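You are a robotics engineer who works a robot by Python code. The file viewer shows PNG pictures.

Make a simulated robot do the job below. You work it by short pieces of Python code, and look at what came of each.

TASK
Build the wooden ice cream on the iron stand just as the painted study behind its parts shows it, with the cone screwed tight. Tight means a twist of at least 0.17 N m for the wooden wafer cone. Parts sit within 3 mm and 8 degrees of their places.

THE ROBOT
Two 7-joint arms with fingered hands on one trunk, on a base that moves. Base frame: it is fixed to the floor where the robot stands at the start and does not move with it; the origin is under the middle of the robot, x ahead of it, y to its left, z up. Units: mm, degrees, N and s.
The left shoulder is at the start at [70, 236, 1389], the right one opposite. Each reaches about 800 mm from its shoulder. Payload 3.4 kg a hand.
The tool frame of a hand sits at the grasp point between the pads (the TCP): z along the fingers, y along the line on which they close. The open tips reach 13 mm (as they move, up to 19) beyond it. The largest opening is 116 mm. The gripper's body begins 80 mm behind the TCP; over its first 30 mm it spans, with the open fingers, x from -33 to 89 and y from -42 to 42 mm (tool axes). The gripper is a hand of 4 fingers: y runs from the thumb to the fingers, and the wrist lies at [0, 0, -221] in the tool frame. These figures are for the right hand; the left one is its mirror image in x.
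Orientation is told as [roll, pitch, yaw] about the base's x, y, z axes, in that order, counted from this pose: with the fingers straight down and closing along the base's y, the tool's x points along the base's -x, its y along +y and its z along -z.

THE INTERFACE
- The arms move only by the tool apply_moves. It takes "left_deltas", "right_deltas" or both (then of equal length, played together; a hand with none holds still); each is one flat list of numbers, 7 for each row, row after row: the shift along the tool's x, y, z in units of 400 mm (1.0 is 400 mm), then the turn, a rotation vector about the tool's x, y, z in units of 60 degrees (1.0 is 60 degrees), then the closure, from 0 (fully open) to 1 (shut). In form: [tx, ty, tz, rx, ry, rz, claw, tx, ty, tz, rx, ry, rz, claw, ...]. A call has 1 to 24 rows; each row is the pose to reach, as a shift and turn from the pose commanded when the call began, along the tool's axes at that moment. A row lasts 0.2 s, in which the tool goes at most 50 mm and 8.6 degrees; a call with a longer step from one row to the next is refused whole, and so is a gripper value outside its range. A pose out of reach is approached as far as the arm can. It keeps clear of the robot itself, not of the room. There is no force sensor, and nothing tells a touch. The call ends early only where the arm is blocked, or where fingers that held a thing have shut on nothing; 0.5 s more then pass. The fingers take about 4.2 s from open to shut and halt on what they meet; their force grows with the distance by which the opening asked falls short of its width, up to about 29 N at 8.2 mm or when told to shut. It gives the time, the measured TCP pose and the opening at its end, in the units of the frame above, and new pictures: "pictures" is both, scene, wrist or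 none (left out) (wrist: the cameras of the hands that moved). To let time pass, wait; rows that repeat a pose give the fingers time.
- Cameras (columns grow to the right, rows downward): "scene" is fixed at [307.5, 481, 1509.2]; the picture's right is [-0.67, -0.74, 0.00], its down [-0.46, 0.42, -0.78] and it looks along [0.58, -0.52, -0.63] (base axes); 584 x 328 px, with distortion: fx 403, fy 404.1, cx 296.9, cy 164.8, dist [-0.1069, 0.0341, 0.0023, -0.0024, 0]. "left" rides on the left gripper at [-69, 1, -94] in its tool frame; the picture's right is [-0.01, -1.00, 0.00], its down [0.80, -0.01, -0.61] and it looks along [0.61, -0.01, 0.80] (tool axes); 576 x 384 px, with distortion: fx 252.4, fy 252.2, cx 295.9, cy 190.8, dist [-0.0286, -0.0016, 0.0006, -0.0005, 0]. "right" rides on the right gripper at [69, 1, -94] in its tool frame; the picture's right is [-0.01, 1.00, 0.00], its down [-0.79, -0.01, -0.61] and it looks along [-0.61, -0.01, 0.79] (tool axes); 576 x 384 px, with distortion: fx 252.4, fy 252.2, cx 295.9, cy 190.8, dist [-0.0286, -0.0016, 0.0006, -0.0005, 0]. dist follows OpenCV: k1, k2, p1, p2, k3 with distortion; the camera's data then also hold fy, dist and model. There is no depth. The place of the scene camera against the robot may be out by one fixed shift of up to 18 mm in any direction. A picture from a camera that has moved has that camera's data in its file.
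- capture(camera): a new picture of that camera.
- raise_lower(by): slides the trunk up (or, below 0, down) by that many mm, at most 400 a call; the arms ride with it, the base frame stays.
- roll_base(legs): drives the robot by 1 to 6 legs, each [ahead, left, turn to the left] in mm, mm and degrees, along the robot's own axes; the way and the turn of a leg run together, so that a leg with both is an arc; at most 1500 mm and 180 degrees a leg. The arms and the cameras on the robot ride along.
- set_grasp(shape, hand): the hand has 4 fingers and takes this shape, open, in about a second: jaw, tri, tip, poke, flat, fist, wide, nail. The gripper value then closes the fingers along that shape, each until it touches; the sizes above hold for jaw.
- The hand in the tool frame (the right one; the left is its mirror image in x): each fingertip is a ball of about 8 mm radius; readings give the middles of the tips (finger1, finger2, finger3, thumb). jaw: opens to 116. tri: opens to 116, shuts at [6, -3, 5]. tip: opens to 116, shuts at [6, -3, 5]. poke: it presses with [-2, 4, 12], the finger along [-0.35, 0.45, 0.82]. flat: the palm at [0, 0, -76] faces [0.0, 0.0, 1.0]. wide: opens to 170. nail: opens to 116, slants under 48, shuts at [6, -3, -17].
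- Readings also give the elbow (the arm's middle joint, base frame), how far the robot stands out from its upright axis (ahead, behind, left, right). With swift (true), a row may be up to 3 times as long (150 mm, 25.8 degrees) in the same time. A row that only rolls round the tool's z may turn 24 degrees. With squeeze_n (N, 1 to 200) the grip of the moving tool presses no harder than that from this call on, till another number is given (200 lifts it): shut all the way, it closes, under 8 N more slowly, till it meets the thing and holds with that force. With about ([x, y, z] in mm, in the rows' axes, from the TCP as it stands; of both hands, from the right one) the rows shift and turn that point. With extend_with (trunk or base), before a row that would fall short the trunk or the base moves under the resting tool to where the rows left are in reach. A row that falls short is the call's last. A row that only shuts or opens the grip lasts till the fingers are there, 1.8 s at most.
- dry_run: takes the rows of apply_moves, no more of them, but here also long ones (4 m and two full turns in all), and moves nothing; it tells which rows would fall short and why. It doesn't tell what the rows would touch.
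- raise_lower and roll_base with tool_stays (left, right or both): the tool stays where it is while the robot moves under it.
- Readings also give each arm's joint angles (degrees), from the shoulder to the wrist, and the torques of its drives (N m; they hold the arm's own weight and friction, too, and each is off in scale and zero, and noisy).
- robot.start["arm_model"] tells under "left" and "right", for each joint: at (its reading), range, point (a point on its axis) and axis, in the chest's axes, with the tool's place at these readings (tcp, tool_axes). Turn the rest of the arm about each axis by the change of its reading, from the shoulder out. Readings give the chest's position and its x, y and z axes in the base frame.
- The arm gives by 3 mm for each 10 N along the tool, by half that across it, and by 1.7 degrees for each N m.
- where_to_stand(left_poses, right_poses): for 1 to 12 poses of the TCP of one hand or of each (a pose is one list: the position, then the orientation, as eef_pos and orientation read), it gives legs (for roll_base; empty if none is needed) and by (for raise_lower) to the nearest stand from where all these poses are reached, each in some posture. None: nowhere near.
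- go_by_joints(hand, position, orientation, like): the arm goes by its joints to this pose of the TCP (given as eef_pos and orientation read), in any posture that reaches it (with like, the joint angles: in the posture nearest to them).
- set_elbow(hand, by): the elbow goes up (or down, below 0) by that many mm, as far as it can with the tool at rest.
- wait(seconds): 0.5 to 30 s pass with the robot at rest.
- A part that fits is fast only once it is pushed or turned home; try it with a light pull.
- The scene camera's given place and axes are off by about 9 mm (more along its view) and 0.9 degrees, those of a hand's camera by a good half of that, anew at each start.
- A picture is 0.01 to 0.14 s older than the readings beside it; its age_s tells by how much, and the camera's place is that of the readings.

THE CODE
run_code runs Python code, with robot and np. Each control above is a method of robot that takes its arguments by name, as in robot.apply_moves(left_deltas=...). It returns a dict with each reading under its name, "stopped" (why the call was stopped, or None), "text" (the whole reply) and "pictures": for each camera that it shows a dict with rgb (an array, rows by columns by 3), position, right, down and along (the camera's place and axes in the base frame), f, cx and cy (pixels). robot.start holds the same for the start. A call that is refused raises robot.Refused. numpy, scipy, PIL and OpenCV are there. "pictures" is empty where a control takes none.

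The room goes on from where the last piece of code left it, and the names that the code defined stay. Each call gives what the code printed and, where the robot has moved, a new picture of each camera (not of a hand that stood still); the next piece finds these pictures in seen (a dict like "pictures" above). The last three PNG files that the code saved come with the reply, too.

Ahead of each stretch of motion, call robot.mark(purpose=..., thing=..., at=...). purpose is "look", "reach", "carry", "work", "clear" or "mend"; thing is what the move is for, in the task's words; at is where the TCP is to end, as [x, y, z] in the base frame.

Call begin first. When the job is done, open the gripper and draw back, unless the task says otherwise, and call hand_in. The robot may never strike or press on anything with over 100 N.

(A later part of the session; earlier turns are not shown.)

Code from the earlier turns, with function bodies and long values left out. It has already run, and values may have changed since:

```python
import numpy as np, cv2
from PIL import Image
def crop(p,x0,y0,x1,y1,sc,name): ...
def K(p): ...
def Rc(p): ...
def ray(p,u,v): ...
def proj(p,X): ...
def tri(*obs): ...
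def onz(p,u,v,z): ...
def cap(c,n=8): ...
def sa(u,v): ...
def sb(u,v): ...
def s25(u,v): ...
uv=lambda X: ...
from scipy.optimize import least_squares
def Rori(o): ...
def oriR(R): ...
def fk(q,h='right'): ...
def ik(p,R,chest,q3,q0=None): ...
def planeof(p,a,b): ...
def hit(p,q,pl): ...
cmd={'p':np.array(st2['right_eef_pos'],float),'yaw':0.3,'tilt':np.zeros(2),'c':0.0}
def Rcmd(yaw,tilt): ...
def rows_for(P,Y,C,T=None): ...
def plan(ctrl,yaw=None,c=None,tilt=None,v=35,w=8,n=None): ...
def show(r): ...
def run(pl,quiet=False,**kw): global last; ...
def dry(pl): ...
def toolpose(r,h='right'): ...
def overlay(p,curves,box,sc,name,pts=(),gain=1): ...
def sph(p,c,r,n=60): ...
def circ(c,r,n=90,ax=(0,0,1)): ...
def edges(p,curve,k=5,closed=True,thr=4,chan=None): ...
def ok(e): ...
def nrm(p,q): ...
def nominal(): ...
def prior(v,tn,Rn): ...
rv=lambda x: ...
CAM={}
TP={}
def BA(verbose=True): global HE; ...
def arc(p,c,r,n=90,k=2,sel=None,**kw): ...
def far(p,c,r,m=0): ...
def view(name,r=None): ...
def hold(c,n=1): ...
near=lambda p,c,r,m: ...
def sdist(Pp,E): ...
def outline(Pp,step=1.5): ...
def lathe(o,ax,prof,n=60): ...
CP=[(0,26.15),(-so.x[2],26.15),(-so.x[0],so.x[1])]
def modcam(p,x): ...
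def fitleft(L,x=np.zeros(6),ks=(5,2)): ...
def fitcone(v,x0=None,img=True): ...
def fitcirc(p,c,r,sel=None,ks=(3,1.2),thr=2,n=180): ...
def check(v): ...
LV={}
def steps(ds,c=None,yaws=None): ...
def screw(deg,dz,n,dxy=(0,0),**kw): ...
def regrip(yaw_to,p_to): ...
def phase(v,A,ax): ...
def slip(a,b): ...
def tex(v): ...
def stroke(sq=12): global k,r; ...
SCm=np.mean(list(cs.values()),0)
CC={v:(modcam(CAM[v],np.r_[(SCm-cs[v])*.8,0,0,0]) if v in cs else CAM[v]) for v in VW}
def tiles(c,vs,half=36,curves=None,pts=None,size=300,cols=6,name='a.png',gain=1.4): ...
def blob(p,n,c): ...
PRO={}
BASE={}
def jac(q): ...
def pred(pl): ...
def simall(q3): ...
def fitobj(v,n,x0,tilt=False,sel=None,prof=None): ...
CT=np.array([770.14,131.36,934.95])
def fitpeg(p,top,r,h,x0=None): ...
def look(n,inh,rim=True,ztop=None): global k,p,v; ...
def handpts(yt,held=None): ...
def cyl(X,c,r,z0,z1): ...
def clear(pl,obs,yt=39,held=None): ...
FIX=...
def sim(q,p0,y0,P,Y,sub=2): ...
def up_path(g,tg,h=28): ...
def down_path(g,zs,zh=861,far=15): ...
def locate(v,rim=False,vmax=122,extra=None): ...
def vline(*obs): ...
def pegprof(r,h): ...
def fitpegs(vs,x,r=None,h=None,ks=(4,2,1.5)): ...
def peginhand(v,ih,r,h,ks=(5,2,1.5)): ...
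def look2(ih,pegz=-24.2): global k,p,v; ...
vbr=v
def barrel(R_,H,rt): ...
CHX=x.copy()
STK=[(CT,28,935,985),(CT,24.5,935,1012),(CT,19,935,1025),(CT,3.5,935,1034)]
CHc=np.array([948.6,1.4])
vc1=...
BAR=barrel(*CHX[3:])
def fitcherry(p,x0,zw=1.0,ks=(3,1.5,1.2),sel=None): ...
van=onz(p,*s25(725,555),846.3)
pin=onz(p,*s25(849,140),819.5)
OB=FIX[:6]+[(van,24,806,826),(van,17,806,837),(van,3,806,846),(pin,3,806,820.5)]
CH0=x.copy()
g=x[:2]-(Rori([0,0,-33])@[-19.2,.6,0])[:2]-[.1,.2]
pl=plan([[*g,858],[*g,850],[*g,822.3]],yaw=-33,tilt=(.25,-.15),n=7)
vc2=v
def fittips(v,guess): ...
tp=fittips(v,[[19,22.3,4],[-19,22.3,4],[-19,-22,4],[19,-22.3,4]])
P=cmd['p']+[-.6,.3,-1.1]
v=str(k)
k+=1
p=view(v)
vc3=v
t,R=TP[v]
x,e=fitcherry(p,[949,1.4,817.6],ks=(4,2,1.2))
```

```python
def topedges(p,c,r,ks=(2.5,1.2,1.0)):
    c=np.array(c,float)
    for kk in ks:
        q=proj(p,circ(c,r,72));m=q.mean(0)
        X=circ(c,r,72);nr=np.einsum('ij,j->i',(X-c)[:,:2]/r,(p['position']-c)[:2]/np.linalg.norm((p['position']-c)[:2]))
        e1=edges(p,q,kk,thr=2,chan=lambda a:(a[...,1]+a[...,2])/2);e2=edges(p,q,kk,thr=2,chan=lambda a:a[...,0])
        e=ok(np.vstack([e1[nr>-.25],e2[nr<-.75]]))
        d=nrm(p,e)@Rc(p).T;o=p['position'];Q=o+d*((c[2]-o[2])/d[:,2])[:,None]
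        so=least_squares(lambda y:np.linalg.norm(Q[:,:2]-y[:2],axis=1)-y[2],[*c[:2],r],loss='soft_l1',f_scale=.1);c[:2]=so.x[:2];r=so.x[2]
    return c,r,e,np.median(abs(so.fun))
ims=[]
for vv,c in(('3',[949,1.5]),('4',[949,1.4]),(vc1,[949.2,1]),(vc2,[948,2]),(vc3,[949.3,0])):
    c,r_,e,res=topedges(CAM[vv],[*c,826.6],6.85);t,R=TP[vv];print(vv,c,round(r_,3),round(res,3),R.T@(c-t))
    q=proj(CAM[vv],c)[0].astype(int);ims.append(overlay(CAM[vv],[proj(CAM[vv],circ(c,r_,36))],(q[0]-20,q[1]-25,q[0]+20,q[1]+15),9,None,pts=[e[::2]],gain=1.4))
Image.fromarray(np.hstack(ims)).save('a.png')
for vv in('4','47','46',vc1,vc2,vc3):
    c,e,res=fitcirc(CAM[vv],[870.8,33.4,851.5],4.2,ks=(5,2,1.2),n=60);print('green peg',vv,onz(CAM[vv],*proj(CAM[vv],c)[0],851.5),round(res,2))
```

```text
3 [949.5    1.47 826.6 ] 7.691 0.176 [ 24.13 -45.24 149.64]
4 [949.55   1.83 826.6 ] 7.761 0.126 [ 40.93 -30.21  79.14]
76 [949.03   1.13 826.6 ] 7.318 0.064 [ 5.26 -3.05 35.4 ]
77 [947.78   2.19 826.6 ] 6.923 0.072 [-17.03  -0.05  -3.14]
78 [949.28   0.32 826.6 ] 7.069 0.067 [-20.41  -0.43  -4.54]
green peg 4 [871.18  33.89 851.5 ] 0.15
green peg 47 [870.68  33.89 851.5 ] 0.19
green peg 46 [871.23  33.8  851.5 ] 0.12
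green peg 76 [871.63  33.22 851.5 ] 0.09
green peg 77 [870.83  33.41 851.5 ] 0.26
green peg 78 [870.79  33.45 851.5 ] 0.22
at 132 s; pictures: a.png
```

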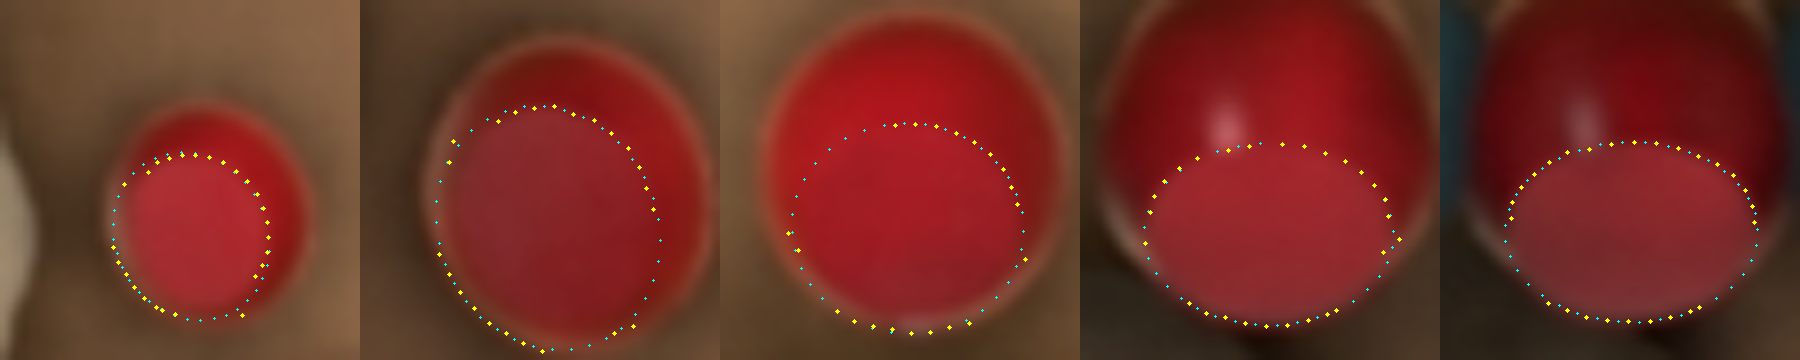

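```python
CI_=np.array([-19.9,-.45,12.95]);PEG=np.array([770.75,131.15,1033.1]);yw=-118
tg=PEG-Rori([0,0,yw])@CI_+[0,0,15]-[-.2,.6,1.8]
robot.mark(purpose="carry",thing="cherry",at=[float(tg[0]),float(tg[1]),1037.5])
c0=cmd['p']
pl=plan([[*c0[:2],930],[900,40,1020],[830,100,1085],[*tg[:2],1078],tg],yaw=yw,tilt=(.25,-.25),v=36);o=pred(pl);clear(pl,OB+STK,16,(29,13));print(pl[0],pl[1]);dry(pl)
```

```text
elbow v [-191, -200, -212, -222, -229, -234, -237, -237, -234, -240, -244, -243, -240] q end [  19.   51.  -41.  135.   53. -105.   89.]
clearance [7, 8, 17, 35, 53, 54, 56, 43, 35, 26, 21, 20, 13]
[[ 931.93   11.24  831.49]
 [ 930.95   12.11  852.17]
 [ 927.5    15.19  882.95]
 [ 920.85   21.08  915.62]
 [ 911.15   29.68  946.89]
 [ 898.47   40.9   976.21]
 [ 883.     54.63 1003.01]
 [ 864.98   70.69 1026.74]
 [ 844.64   88.95 1046.7 ]
 [ 822.2   109.29 1061.77]
 [ 800.    129.71 1069.11]
 [ 785.13  143.66 1066.78]
 [ 780.69  147.91 1059.25]] [ -35.42  -40.29  -47.62  -55.58  -63.55  -71.52  -79.48  -87.45  -95.42
 -103.38 -110.71 -115.58 -118.  ]
every row is in reach
right fingertips at the last pose, as now bent (base frame): [[798.0, 161.0, 1055.0], [786.0, 125.0, 1056.0], [759.0, 139.0, 1056.0], [788.0, 167.0, 1056.0]]
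at 132 s; pictures: scene
```

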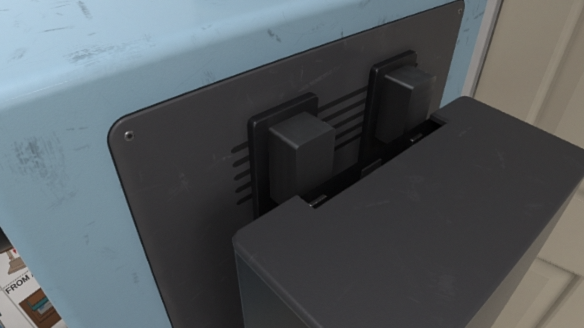

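```python
pl[1][0]=-33.3;pl[1][1]=-39.3
r=run(pl)
v=str(k);k+=1;p=view(v);t,R,_=locate(v);vc4=v
c,r_,e,res=topedges(CC[v],t+R@[-19.9,-.45,-5.05],7);print('cherry top in tool',R.T@(c-t),r_,'world',c)
overlay(CC[v],[proj(CC[v],circ(c,r_,30)),outline(proj(CC[v],lathe(PEG,(0,0,1),pegprof(3.02,8.5))),2)],(235,130,355,250),9,'a.png',gain=1.5)
```

```text
t 135.1 stopped None | pos [780.8, 147.6, 1061.3] [0.1, 0.2, -118.1] cmd [ 780.69  147.91 1059.25] -118.0 w 3.7
  q [22.0, 52.7, -43.6, 135.3, 54.3, -103.2, 90.2] tau [8.94, 3.44, 3.18, 1.47, 0.27, 0.08, 0.02] elbow v -244 chest [463.3, 333.5, 1388.0]
  tips [[19.3, 9.3, 3.7], [-19.1, 15.4, 3.9], [-18.6, -16.3, 4.1], [19.3, -4.7, 4.8]]
  NOTE ["right joints allow a turn about the tool's z of: [90.0, -270.0]"]
view 79 [ 780.69  148.03 1060.78] [   0.14    0.18 -118.02] minus cmd [-0.    0.12  1.53]
 locate [ 0.38 -1.38 -0.37 -0.04  0.01  0.01] n 97 30 res 0.09 tcp [ 781.07  146.58 1060.45] [   0.15    0.15 -118.01]
cherry top in tool [-19.83  -0.35  -5.05] 6.9149246038916425 world [ 771.44  129.23 1065.45]
at 135 s; pictures: scene, right, a.png
```

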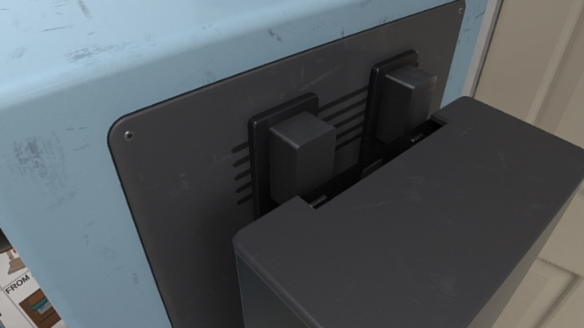

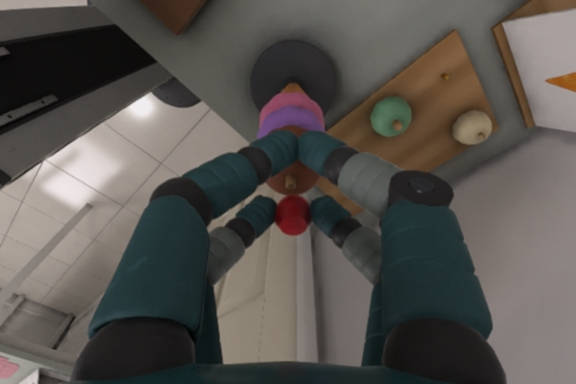

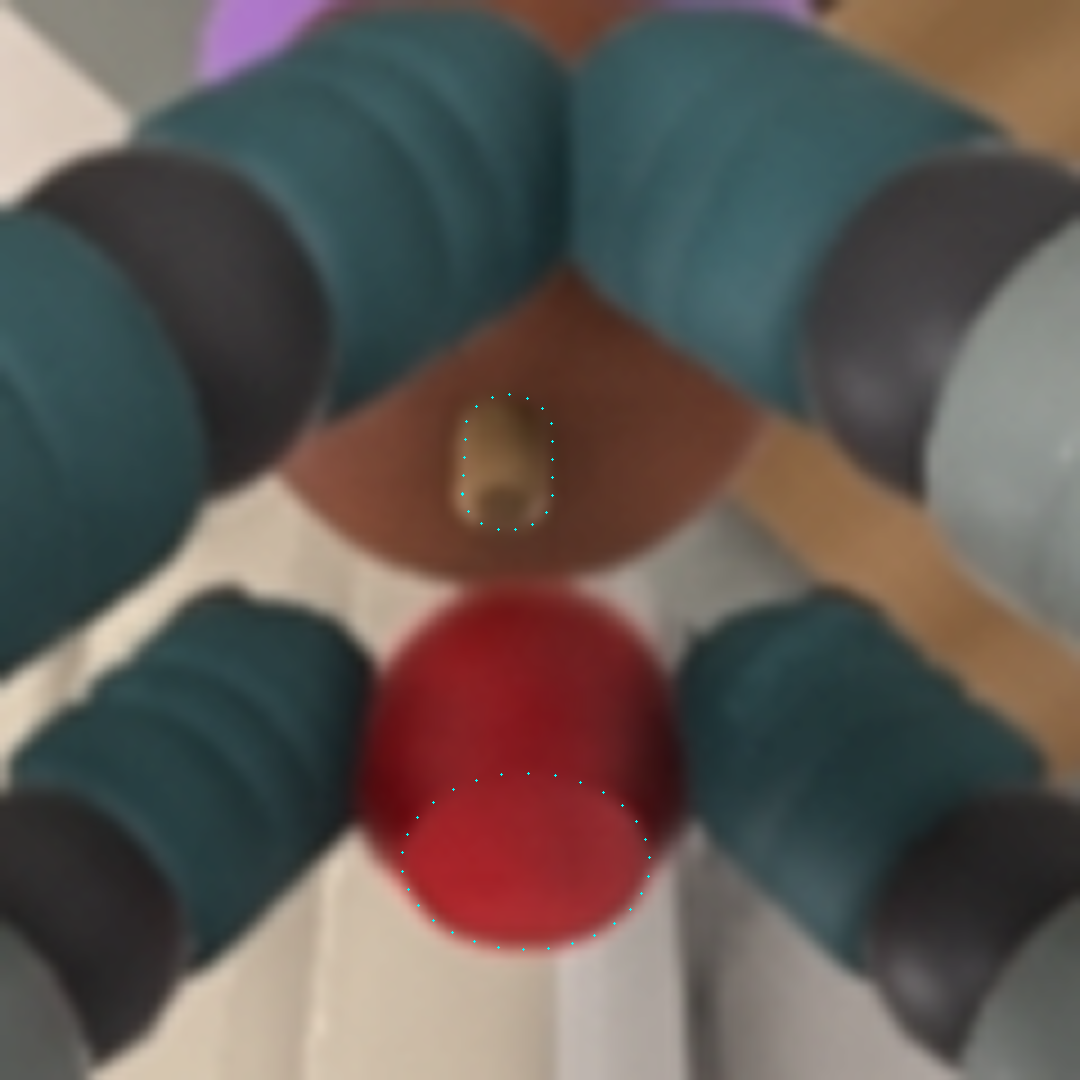

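```python
x,D,E=fitpegs([vbr,vc4],[*PEG,3.02,8.5],ks=(2,1.5,1.2));print(x,D)
PEG=x[:3]+D[1]*.7;print(PEG)
def look3():
    global k,v,p
    v=str(k);k+=1;p=view(v);t,R,_=locate(v)
    c,r_,e,res=topedges(CC[v],t+R@[-19.85,-.4,-5.05],7);xb,_=fitcherry(CC[v],t+R@[-19.85,-.4,3.0])
    b=t+R@CI_;print(' top in tool',R.T@(c-t),round(r_,2),'body',R.T@(xb-t),'| bottom-peg',b-PEG,'tcp-cmd',t-cmd['p'])
    overlay(CC[v],[proj(CC[v],circ(t+R@[-19.85,-.4,-5.05],7,30)),outline(proj(CC[v],lathe(PEG,(0,0,1),pegprof(3.02,8.5))),2)],(235,130,355,250),8,'a.png',gain=1.5)
    return b-PEG
CI_=np.array([-19.85,-.4,12.95]);d=t+R@CI_-PEG;print(d)
r=run(steps([[-d[0]*.7,-d[1]*.7,-4],[-d[0],-d[1],-9],[-d[0],-d[1],-(d[2]-2)]]))
d=look3()
```

```text
[ 770.51  131.43 1033.55    3.08    8.42] [[ 0.07  0.05 -0.12]
 [-0.07 -0.05  0.12]]
[ 770.46  131.4  1033.63]
[ 0.98 -2.14 13.82]
t 136.1 stopped None | pos [780.3, 150.1, 1047.5] [0.0, 0.2, -118.0] cmd [ 779.71  150.05 1047.43] -118.0 w 3.7
  q [21.0, 52.3, -45.0, 134.2, 52.2, -101.7, 89.7] tau [8.31, 2.95, 2.68, 1.87, 0.13, 0.1, 0.08] elbow v -245 chest [463.3, 333.5, 1388.0]
  tips [[19.3, 9.3, 3.7], [-19.1, 15.4, 3.9], [-18.6, -16.3, 4.1], [19.3, -4.7, 4.8]]
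  NOTE ["right joints allow a turn about the tool's z of: [90.0, -270.0]"]
view 80 [ 780.65  150.46 1047.7 ] [   0.05    0.15 -117.95] minus cmd [0.94 0.41 0.26]
 locate [-0.35 -1.05 -0.08 -0.02  0.05  0.  ] n 100 38 res 0.16 tcp [ 780.22  149.37 1047.67] [   0.02    0.11 -117.95]
 top in tool [-19.85  -0.33  -5.05] 6.9 body [-19.07  -0.64   2.89] | bottom-peg [0.12 0.65 1.05] tcp-cmd [ 0.51 -0.68  0.24]
at 136 s; pictures: scene, right, a.png
```

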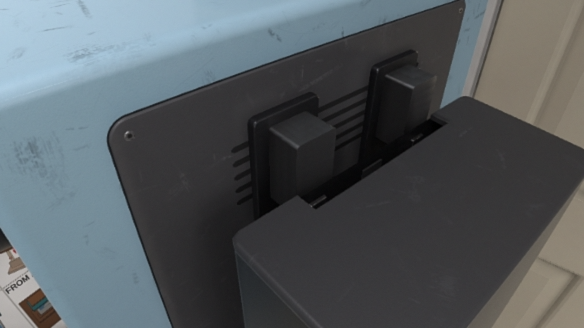

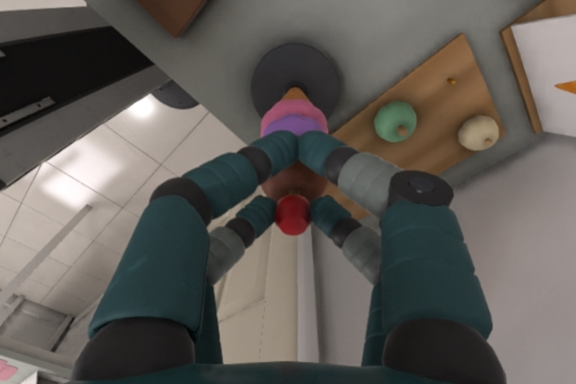

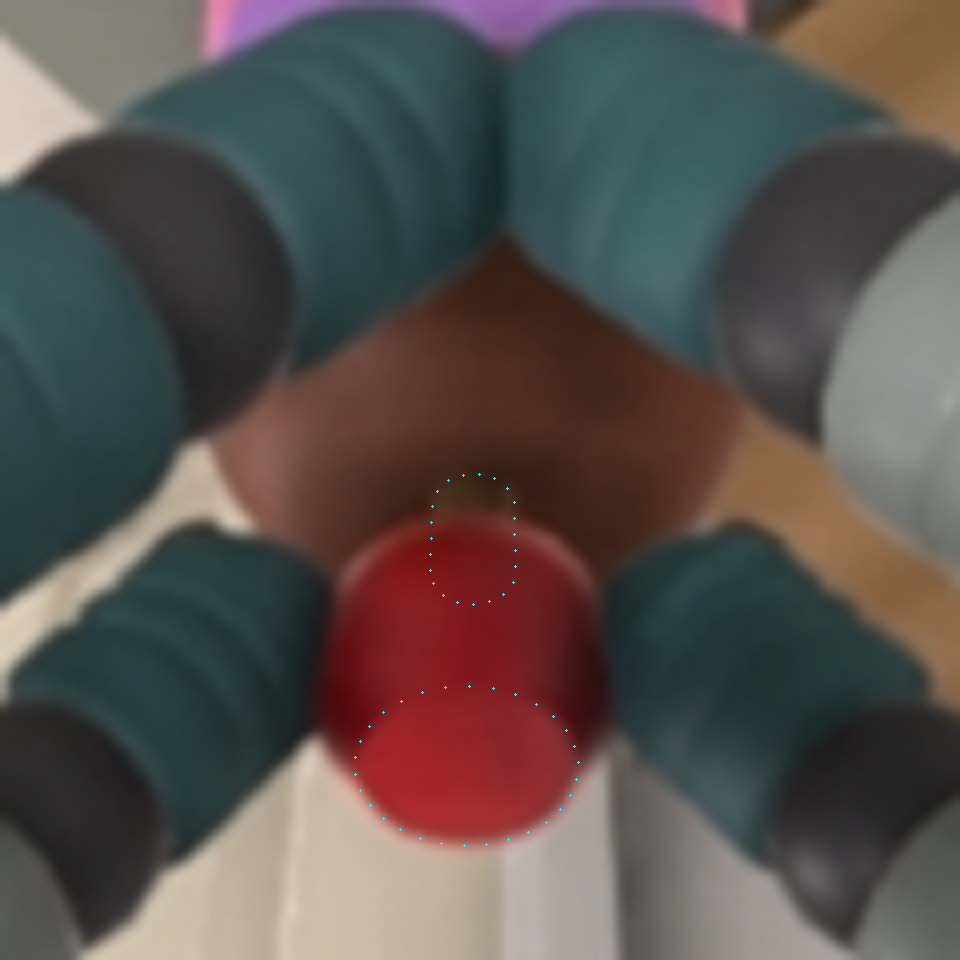

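```python
r=run(steps([[-.2,-.5,-.6],[-.2,-.5,-2.5],[-.2,-.5,-5]]))
d=look3()
```

```text
t 137.0 stopped None | pos [781.3, 149.6, 1045.6] [0.0, 0.2, -118.0] cmd [ 779.51  149.55 1042.43] -118.0 w 3.7
  q [20.5, 52.4, -45.3, 133.7, 51.6, -100.9, 89.4] tau [8.23, 3.56, 2.69, 1.21, 0.17, 0.11, 0.0] elbow v -245 chest [463.3, 333.5, 1388.0]
  tips [[19.3, 9.3, 3.7], [-19.1, 15.4, 3.9], [-18.6, -16.3, 4.1], [19.3, -4.7, 4.8]]
  NOTE ["right joints allow a turn about the tool's z of: [90.0, -270.0]"]
view 81 [ 781.5   149.54 1044.62] [   0.04    0.13 -117.91] minus cmd [ 1.99 -0.01  2.19]
 locate [-0.98 -0.54 -0.92  0.    0.07 -0.01] n 96 39 res 0.16 tcp [ 780.4   149.01 1043.74] [  -0.02    0.1  -117.92]
 top in tool [-19.88  -0.33  -5.05] 6.89 body [-18.85  -0.64   2.92] | bottom-peg [ 0.3   0.28 -2.87] tcp-cmd [ 0.89 -0.54  1.31]
at 137 s; pictures: scene, right, a.png
```

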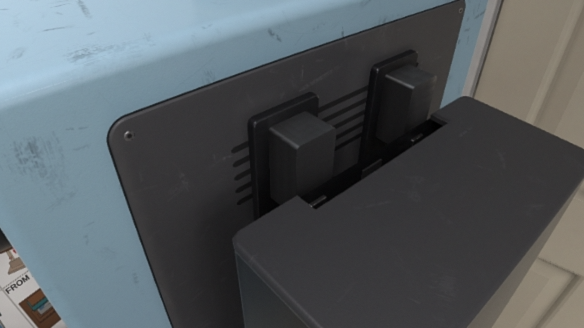

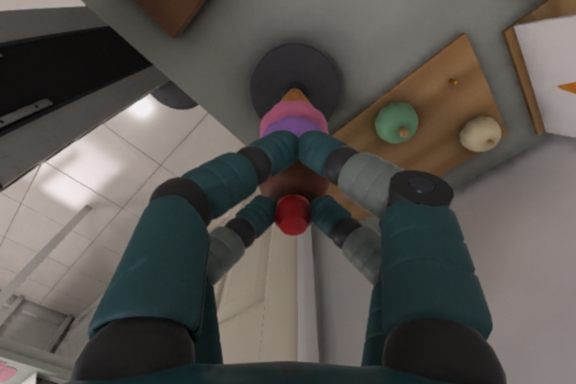

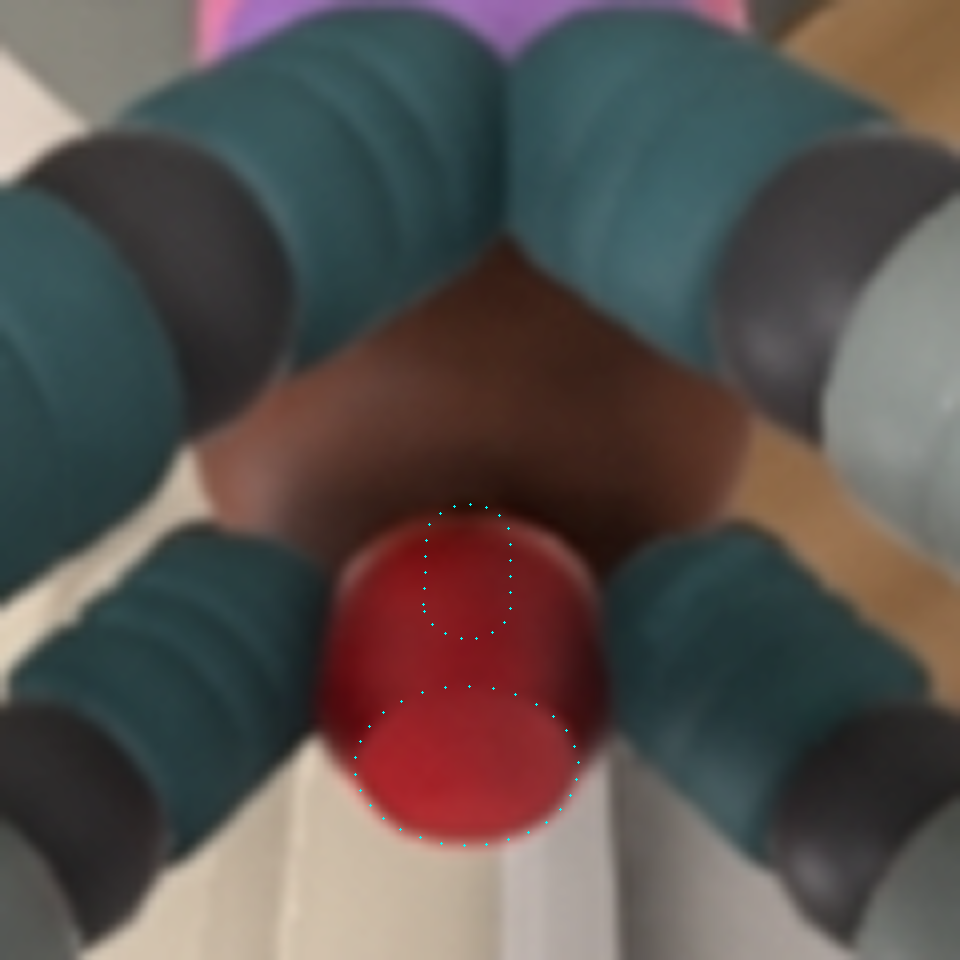

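```python
robot.mark(purpose="work",thing="cherry",at=[780.2,148.9,1038])
r=run(steps([[0,0,-2.5],[0,0,-5],[0,0,-7]]))
d=look3()
```

```text
t 138.6 stopped None | pos [781.3, 149.3, 1035.2] [0.0, 0.2, -118.0] cmd [ 779.51  149.55 1035.43] -118.0 w 3.7
  q [19.9, 52.4, -45.9, 133.0, 50.5, -99.8, 89.1] tau [7.52, 3.13, 2.75, 0.73, 0.15, 0.04, 0.06] elbow v -242 chest [463.1, 333.6, 1388.0]
  tips [[19.3, 9.3, 3.7], [-19.1, 15.4, 3.9], [-18.6, -16.3, 4.1], [19.3, -4.7, 4.8]]
  NOTE ["right joints allow a turn about the tool's z of: [100.0, -270.0]"]
view 82 [ 780.69  149.23 1035.86] [   0.08    0.14 -117.91] minus cmd [ 1.18 -0.32  0.43]
 locate [-0.81 -0.37 -0.14  0.01  0.08 -0.01] n 100 43 res 0.19 tcp [ 779.74  148.89 1035.75] [  -0.      0.11 -117.91]
 top in tool [-20.99  -0.33  -5.05] 7.0 body [-19.83  -0.55   2.91] | bottom-peg [ -0.35   0.17 -10.87] tcp-cmd [ 0.23 -0.66  0.32]
at 139 s; pictures: scene, right, a.png
```

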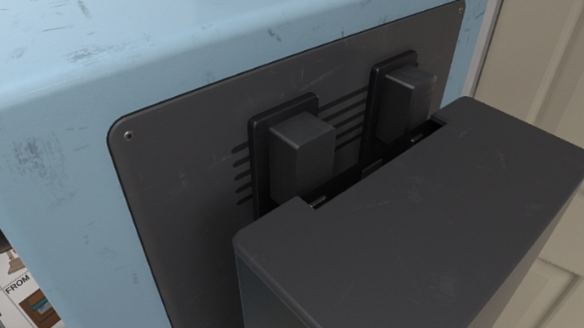

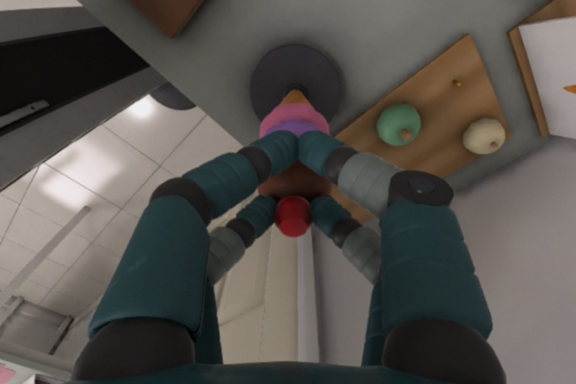

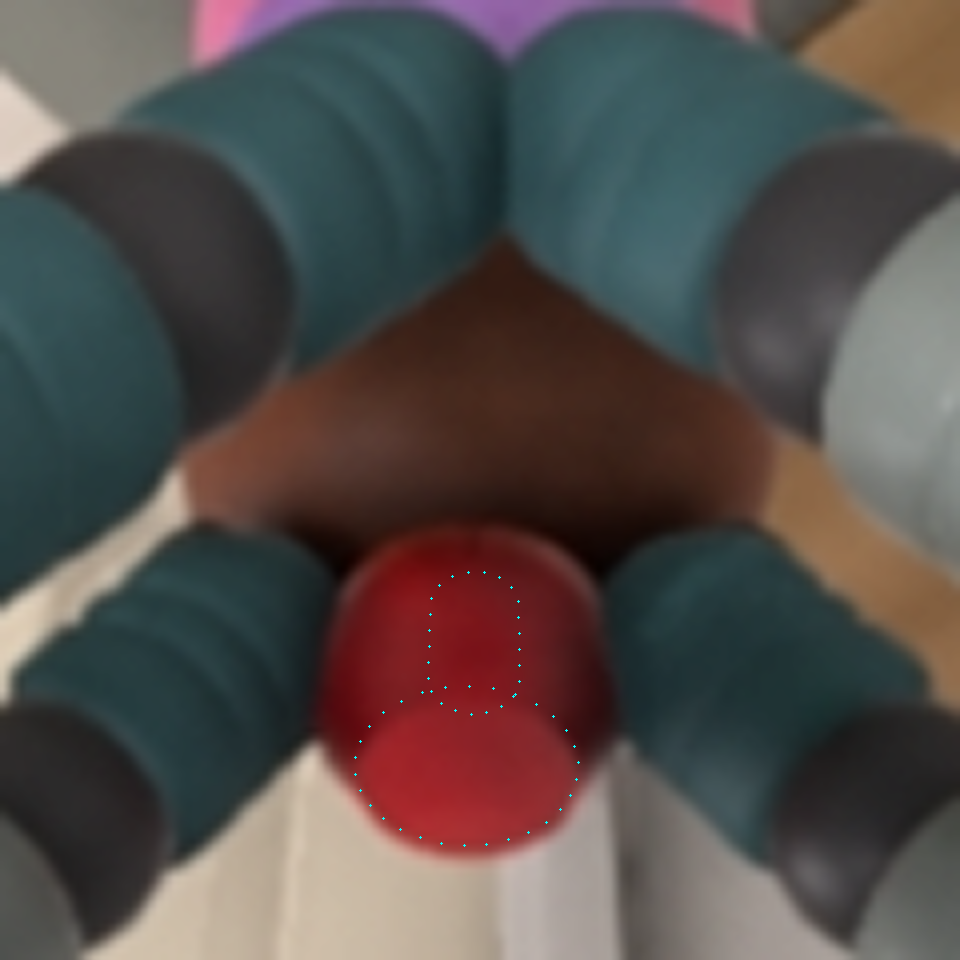

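```python
robot.mark(purpose="clear",thing="cherry",at=[848,278,1075])
r=run(hold(0.58))
c0=cmd['p']
pl=plan([[*c0[:2],1075],[790,168,1078],[848,278,1075]],c=0.0,v=30);o=pred(pl);clear(pl,OB+STK+[(PEG,10,1020,1044)],30);dry(pl)
if min(a[1][1] for a in o)>-259:
    r=run(pl)
    v=str(k);k+=1;p=view(v);CC[v]=p
    crop(p,0,0,576,384,2.5,'a.png')
```

```text
t 139.5 stopped None | pos [781.0, 150.7, 1036.0] [0.0, 0.2, -118.0] cmd [ 779.51  149.55 1035.43] -118.0 w 49.4
  q [19.8, 52.4, -46.0, 133.0, 50.4, -99.7, 89.0] tau [8.71, 3.33, 2.76, 1.75, 0.19, 0.05, -0.02] elbow v -242 chest [463.3, 333.5, 1388.0]
  tips [[19.4, 31.3, 4.7], [-19.0, 31.9, 4.1], [-19.1, -31.8, 5.0], [18.8, -33.3, 3.7]]
  NOTE ["right joints allow a turn about the tool's z of: [100.0, -270.0]"]
elbow v [-244, -238, -229, -215, -197, -176, -167] q end [  49.   26.  -64.  111.   57. -106.  100.]
clearance [6, 13, 29, 51, 76, 100, 122]
every row is in reach
right fingertips at the last pose, as now bent (base frame): [[886.0, 280.0, 1070.0], [869.0, 247.0, 1071.0], [812.0, 277.0, 1070.0], [829.0, 311.0, 1071.0]]
t 141.9 stopped None | pos [848.0, 278.3, 1074.6] [0.0, 0.2, -118.0] cmd [ 848.  278. 1075.] -118.0 w 115.9
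  q [53.5, 28.1, -69.3, 111.7, 60.3, -102.2, 102.5] tau [15.05, -1.2, 4.0, 0.86, 0.16, 0.02, 0.04] elbow v -177 chest [463.7, 335.4, 1388.6]
  tips [[18.7, 67.3, 4.7], [-19.0, 65.5, 5.0], [-18.9, -65.8, 5.0], [19.2, -66.0, 4.7]]
  NOTE ["right joints allow a turn about the tool's z of: [80.0, -280.0]"]
view 83 [ 847.79  278.56 1074.82] [   0.02    0.19 -117.97] minus cmd [-0.21  0.56 -0.18]
at 142 s; pictures: scene, right, a.png
```

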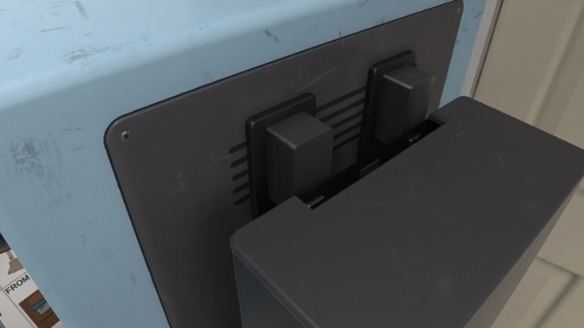

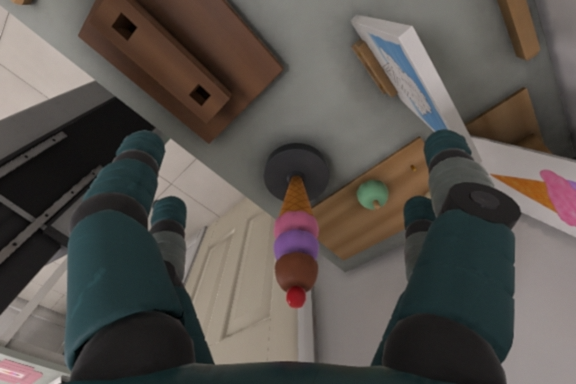

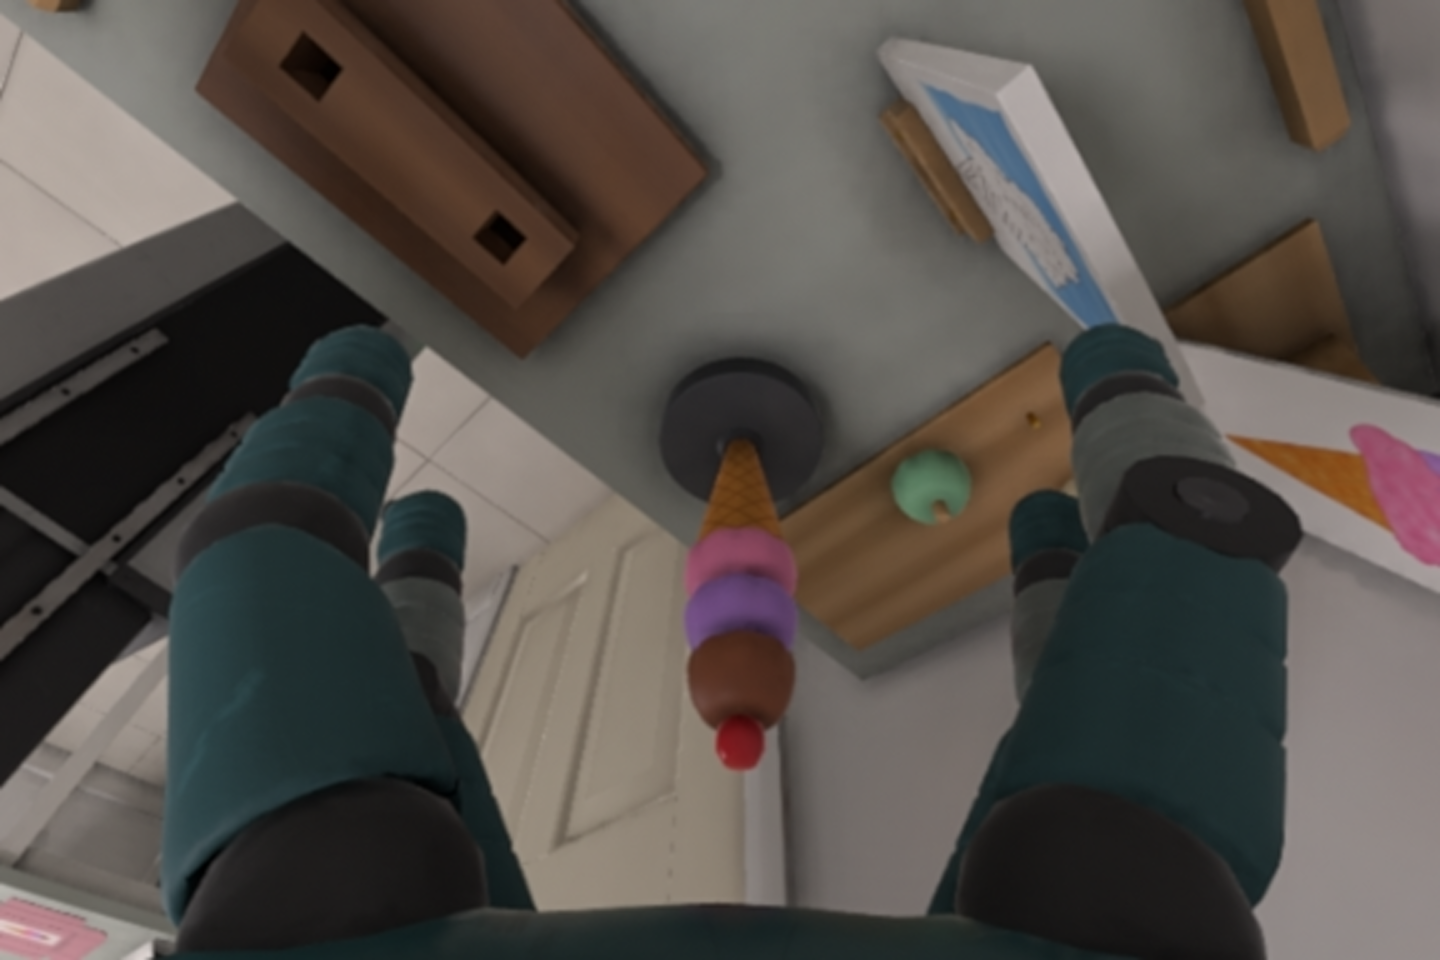

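```python
c,e,res=fitcirc(p,SCm,54.68,sel=lambda X,q:(abs(q[:,0]-296)>16)|(q[:,1]<170),thr=1.5);print('stand',c)
q=modcam(p,np.r_[(SCm-c)*.5,0,0,0]);ax=CT[:2]
zb=807.7;z1=934.95;z2=z1+29.2;z3=z2+30.4;z4=z3+30.1
cur=[outline(proj(q,lathe(CT,(0,0,1),CP)),2)]+[outline(proj(q,lathe([*ax,z+BASE[n][2]-zb],(0,0,1),PRO[n])),2) for n,z in(('pink',z1),('purple',z2),('brown',z3))]+[outline(proj(q,lathe([*ax,z4+10],(0,0,1),BAR)),2)]
a=overlay(q,cur,(256,135,336,320),6,None,gain=1.5);b=overlay(q,[],(256,135,336,320),6,None,gain=1.5)
Image.fromarray(np.hstack([a,b])[::-1,::-1]).save('a.png')
Lf=cap('left')
Image.fromarray(np.hstack([overlay(L,[],(501,125,576,200),10,None,gain=1.5) for L in(LV['45'],Lf)])).save('b.png')
print('green',onz(q,*s25(943,517),851.5),'vanilla',onz(CC['82'],494,141,846.3))
```

```text
stand [769.47 130.95 821.29]
green [871.09  33.42 851.5 ] vanilla [967.53 -28.28 846.3 ]
at 142 s; pictures: a.png, b.png
```

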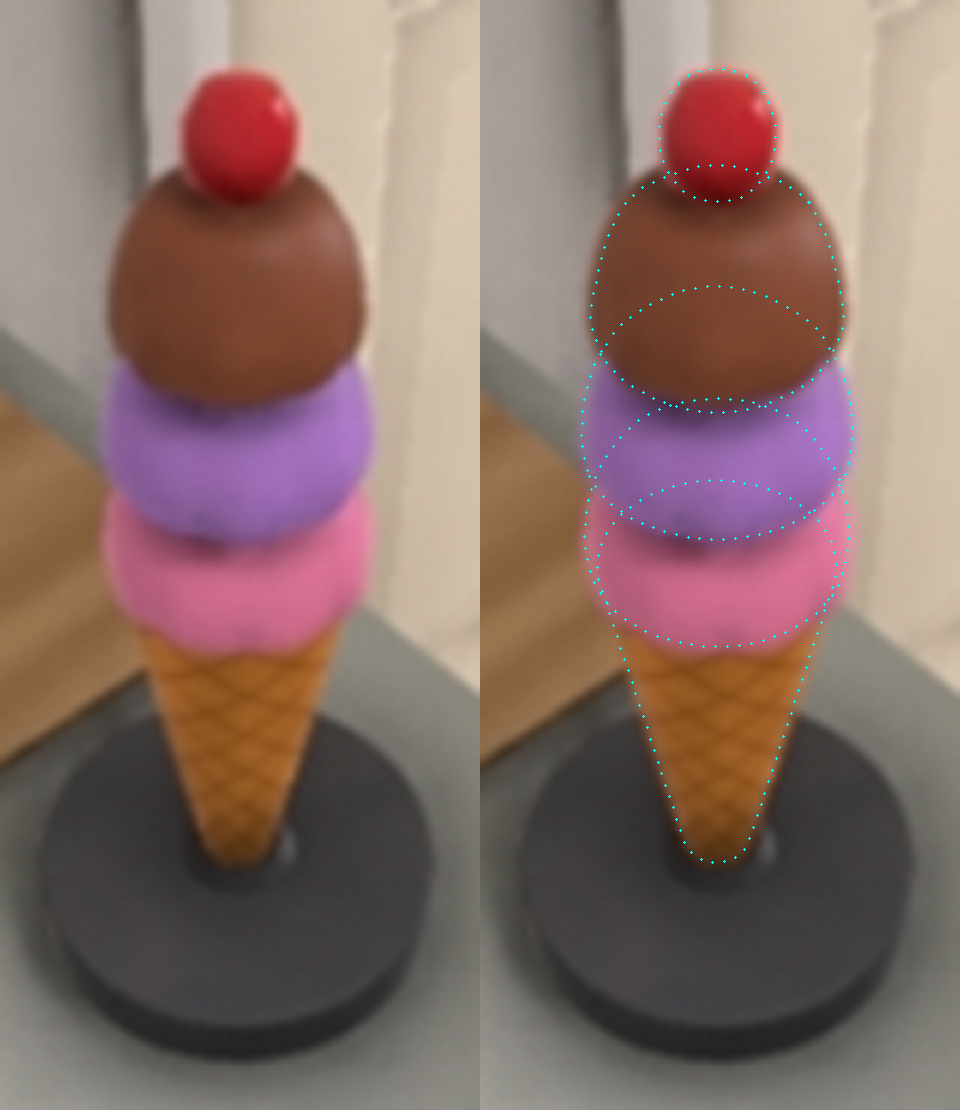

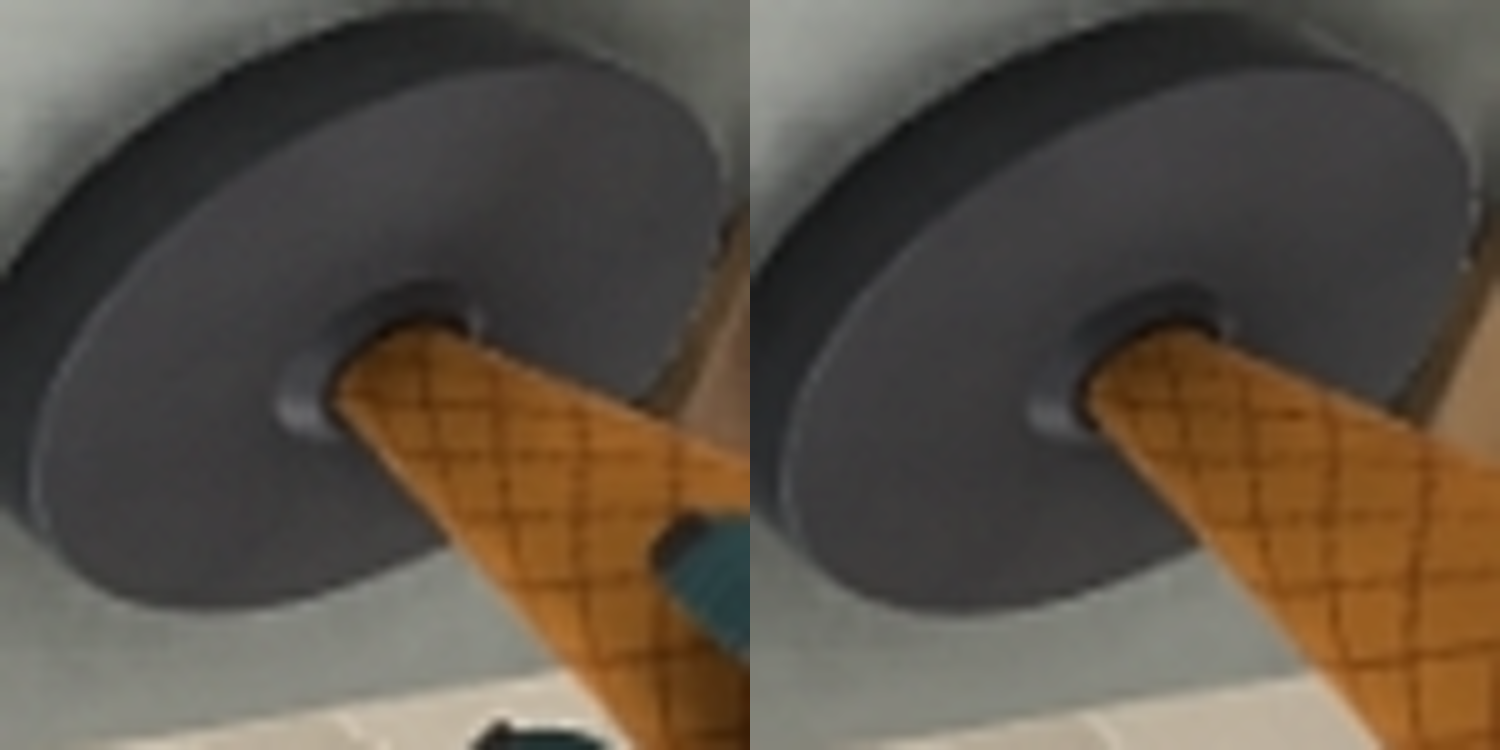

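```python
q=CC['82']
overlay(q,[outline(proj(q,lathe(van,(0,0,1),pegprof(3,8.5)))),outline(proj(q,lathe([*van[:2],804.6],(0,0,1),PRO['brown']))),outline(proj(q,lathe([871,33.5,851.5],(0,0,1),pegprof(5,13.5))))],(360,80,520,180),7,'a.png',gain=1.4)
```

```text
at 142 s; pictures: a.png
```

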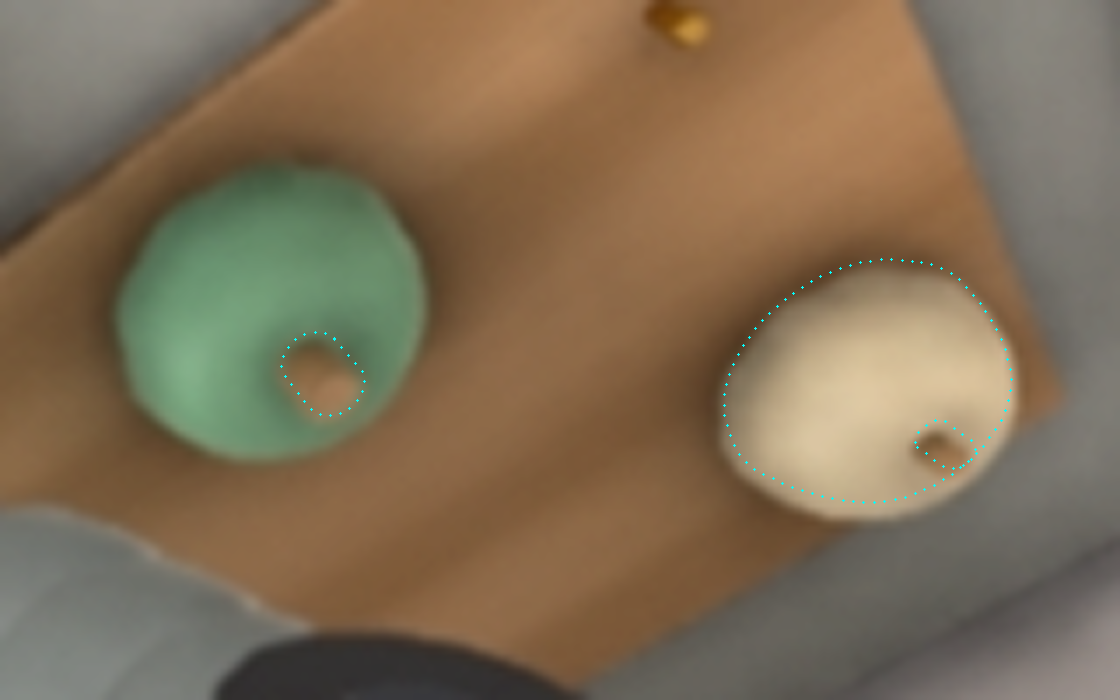

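Request:
hand_in()

```text
Handed in.
```

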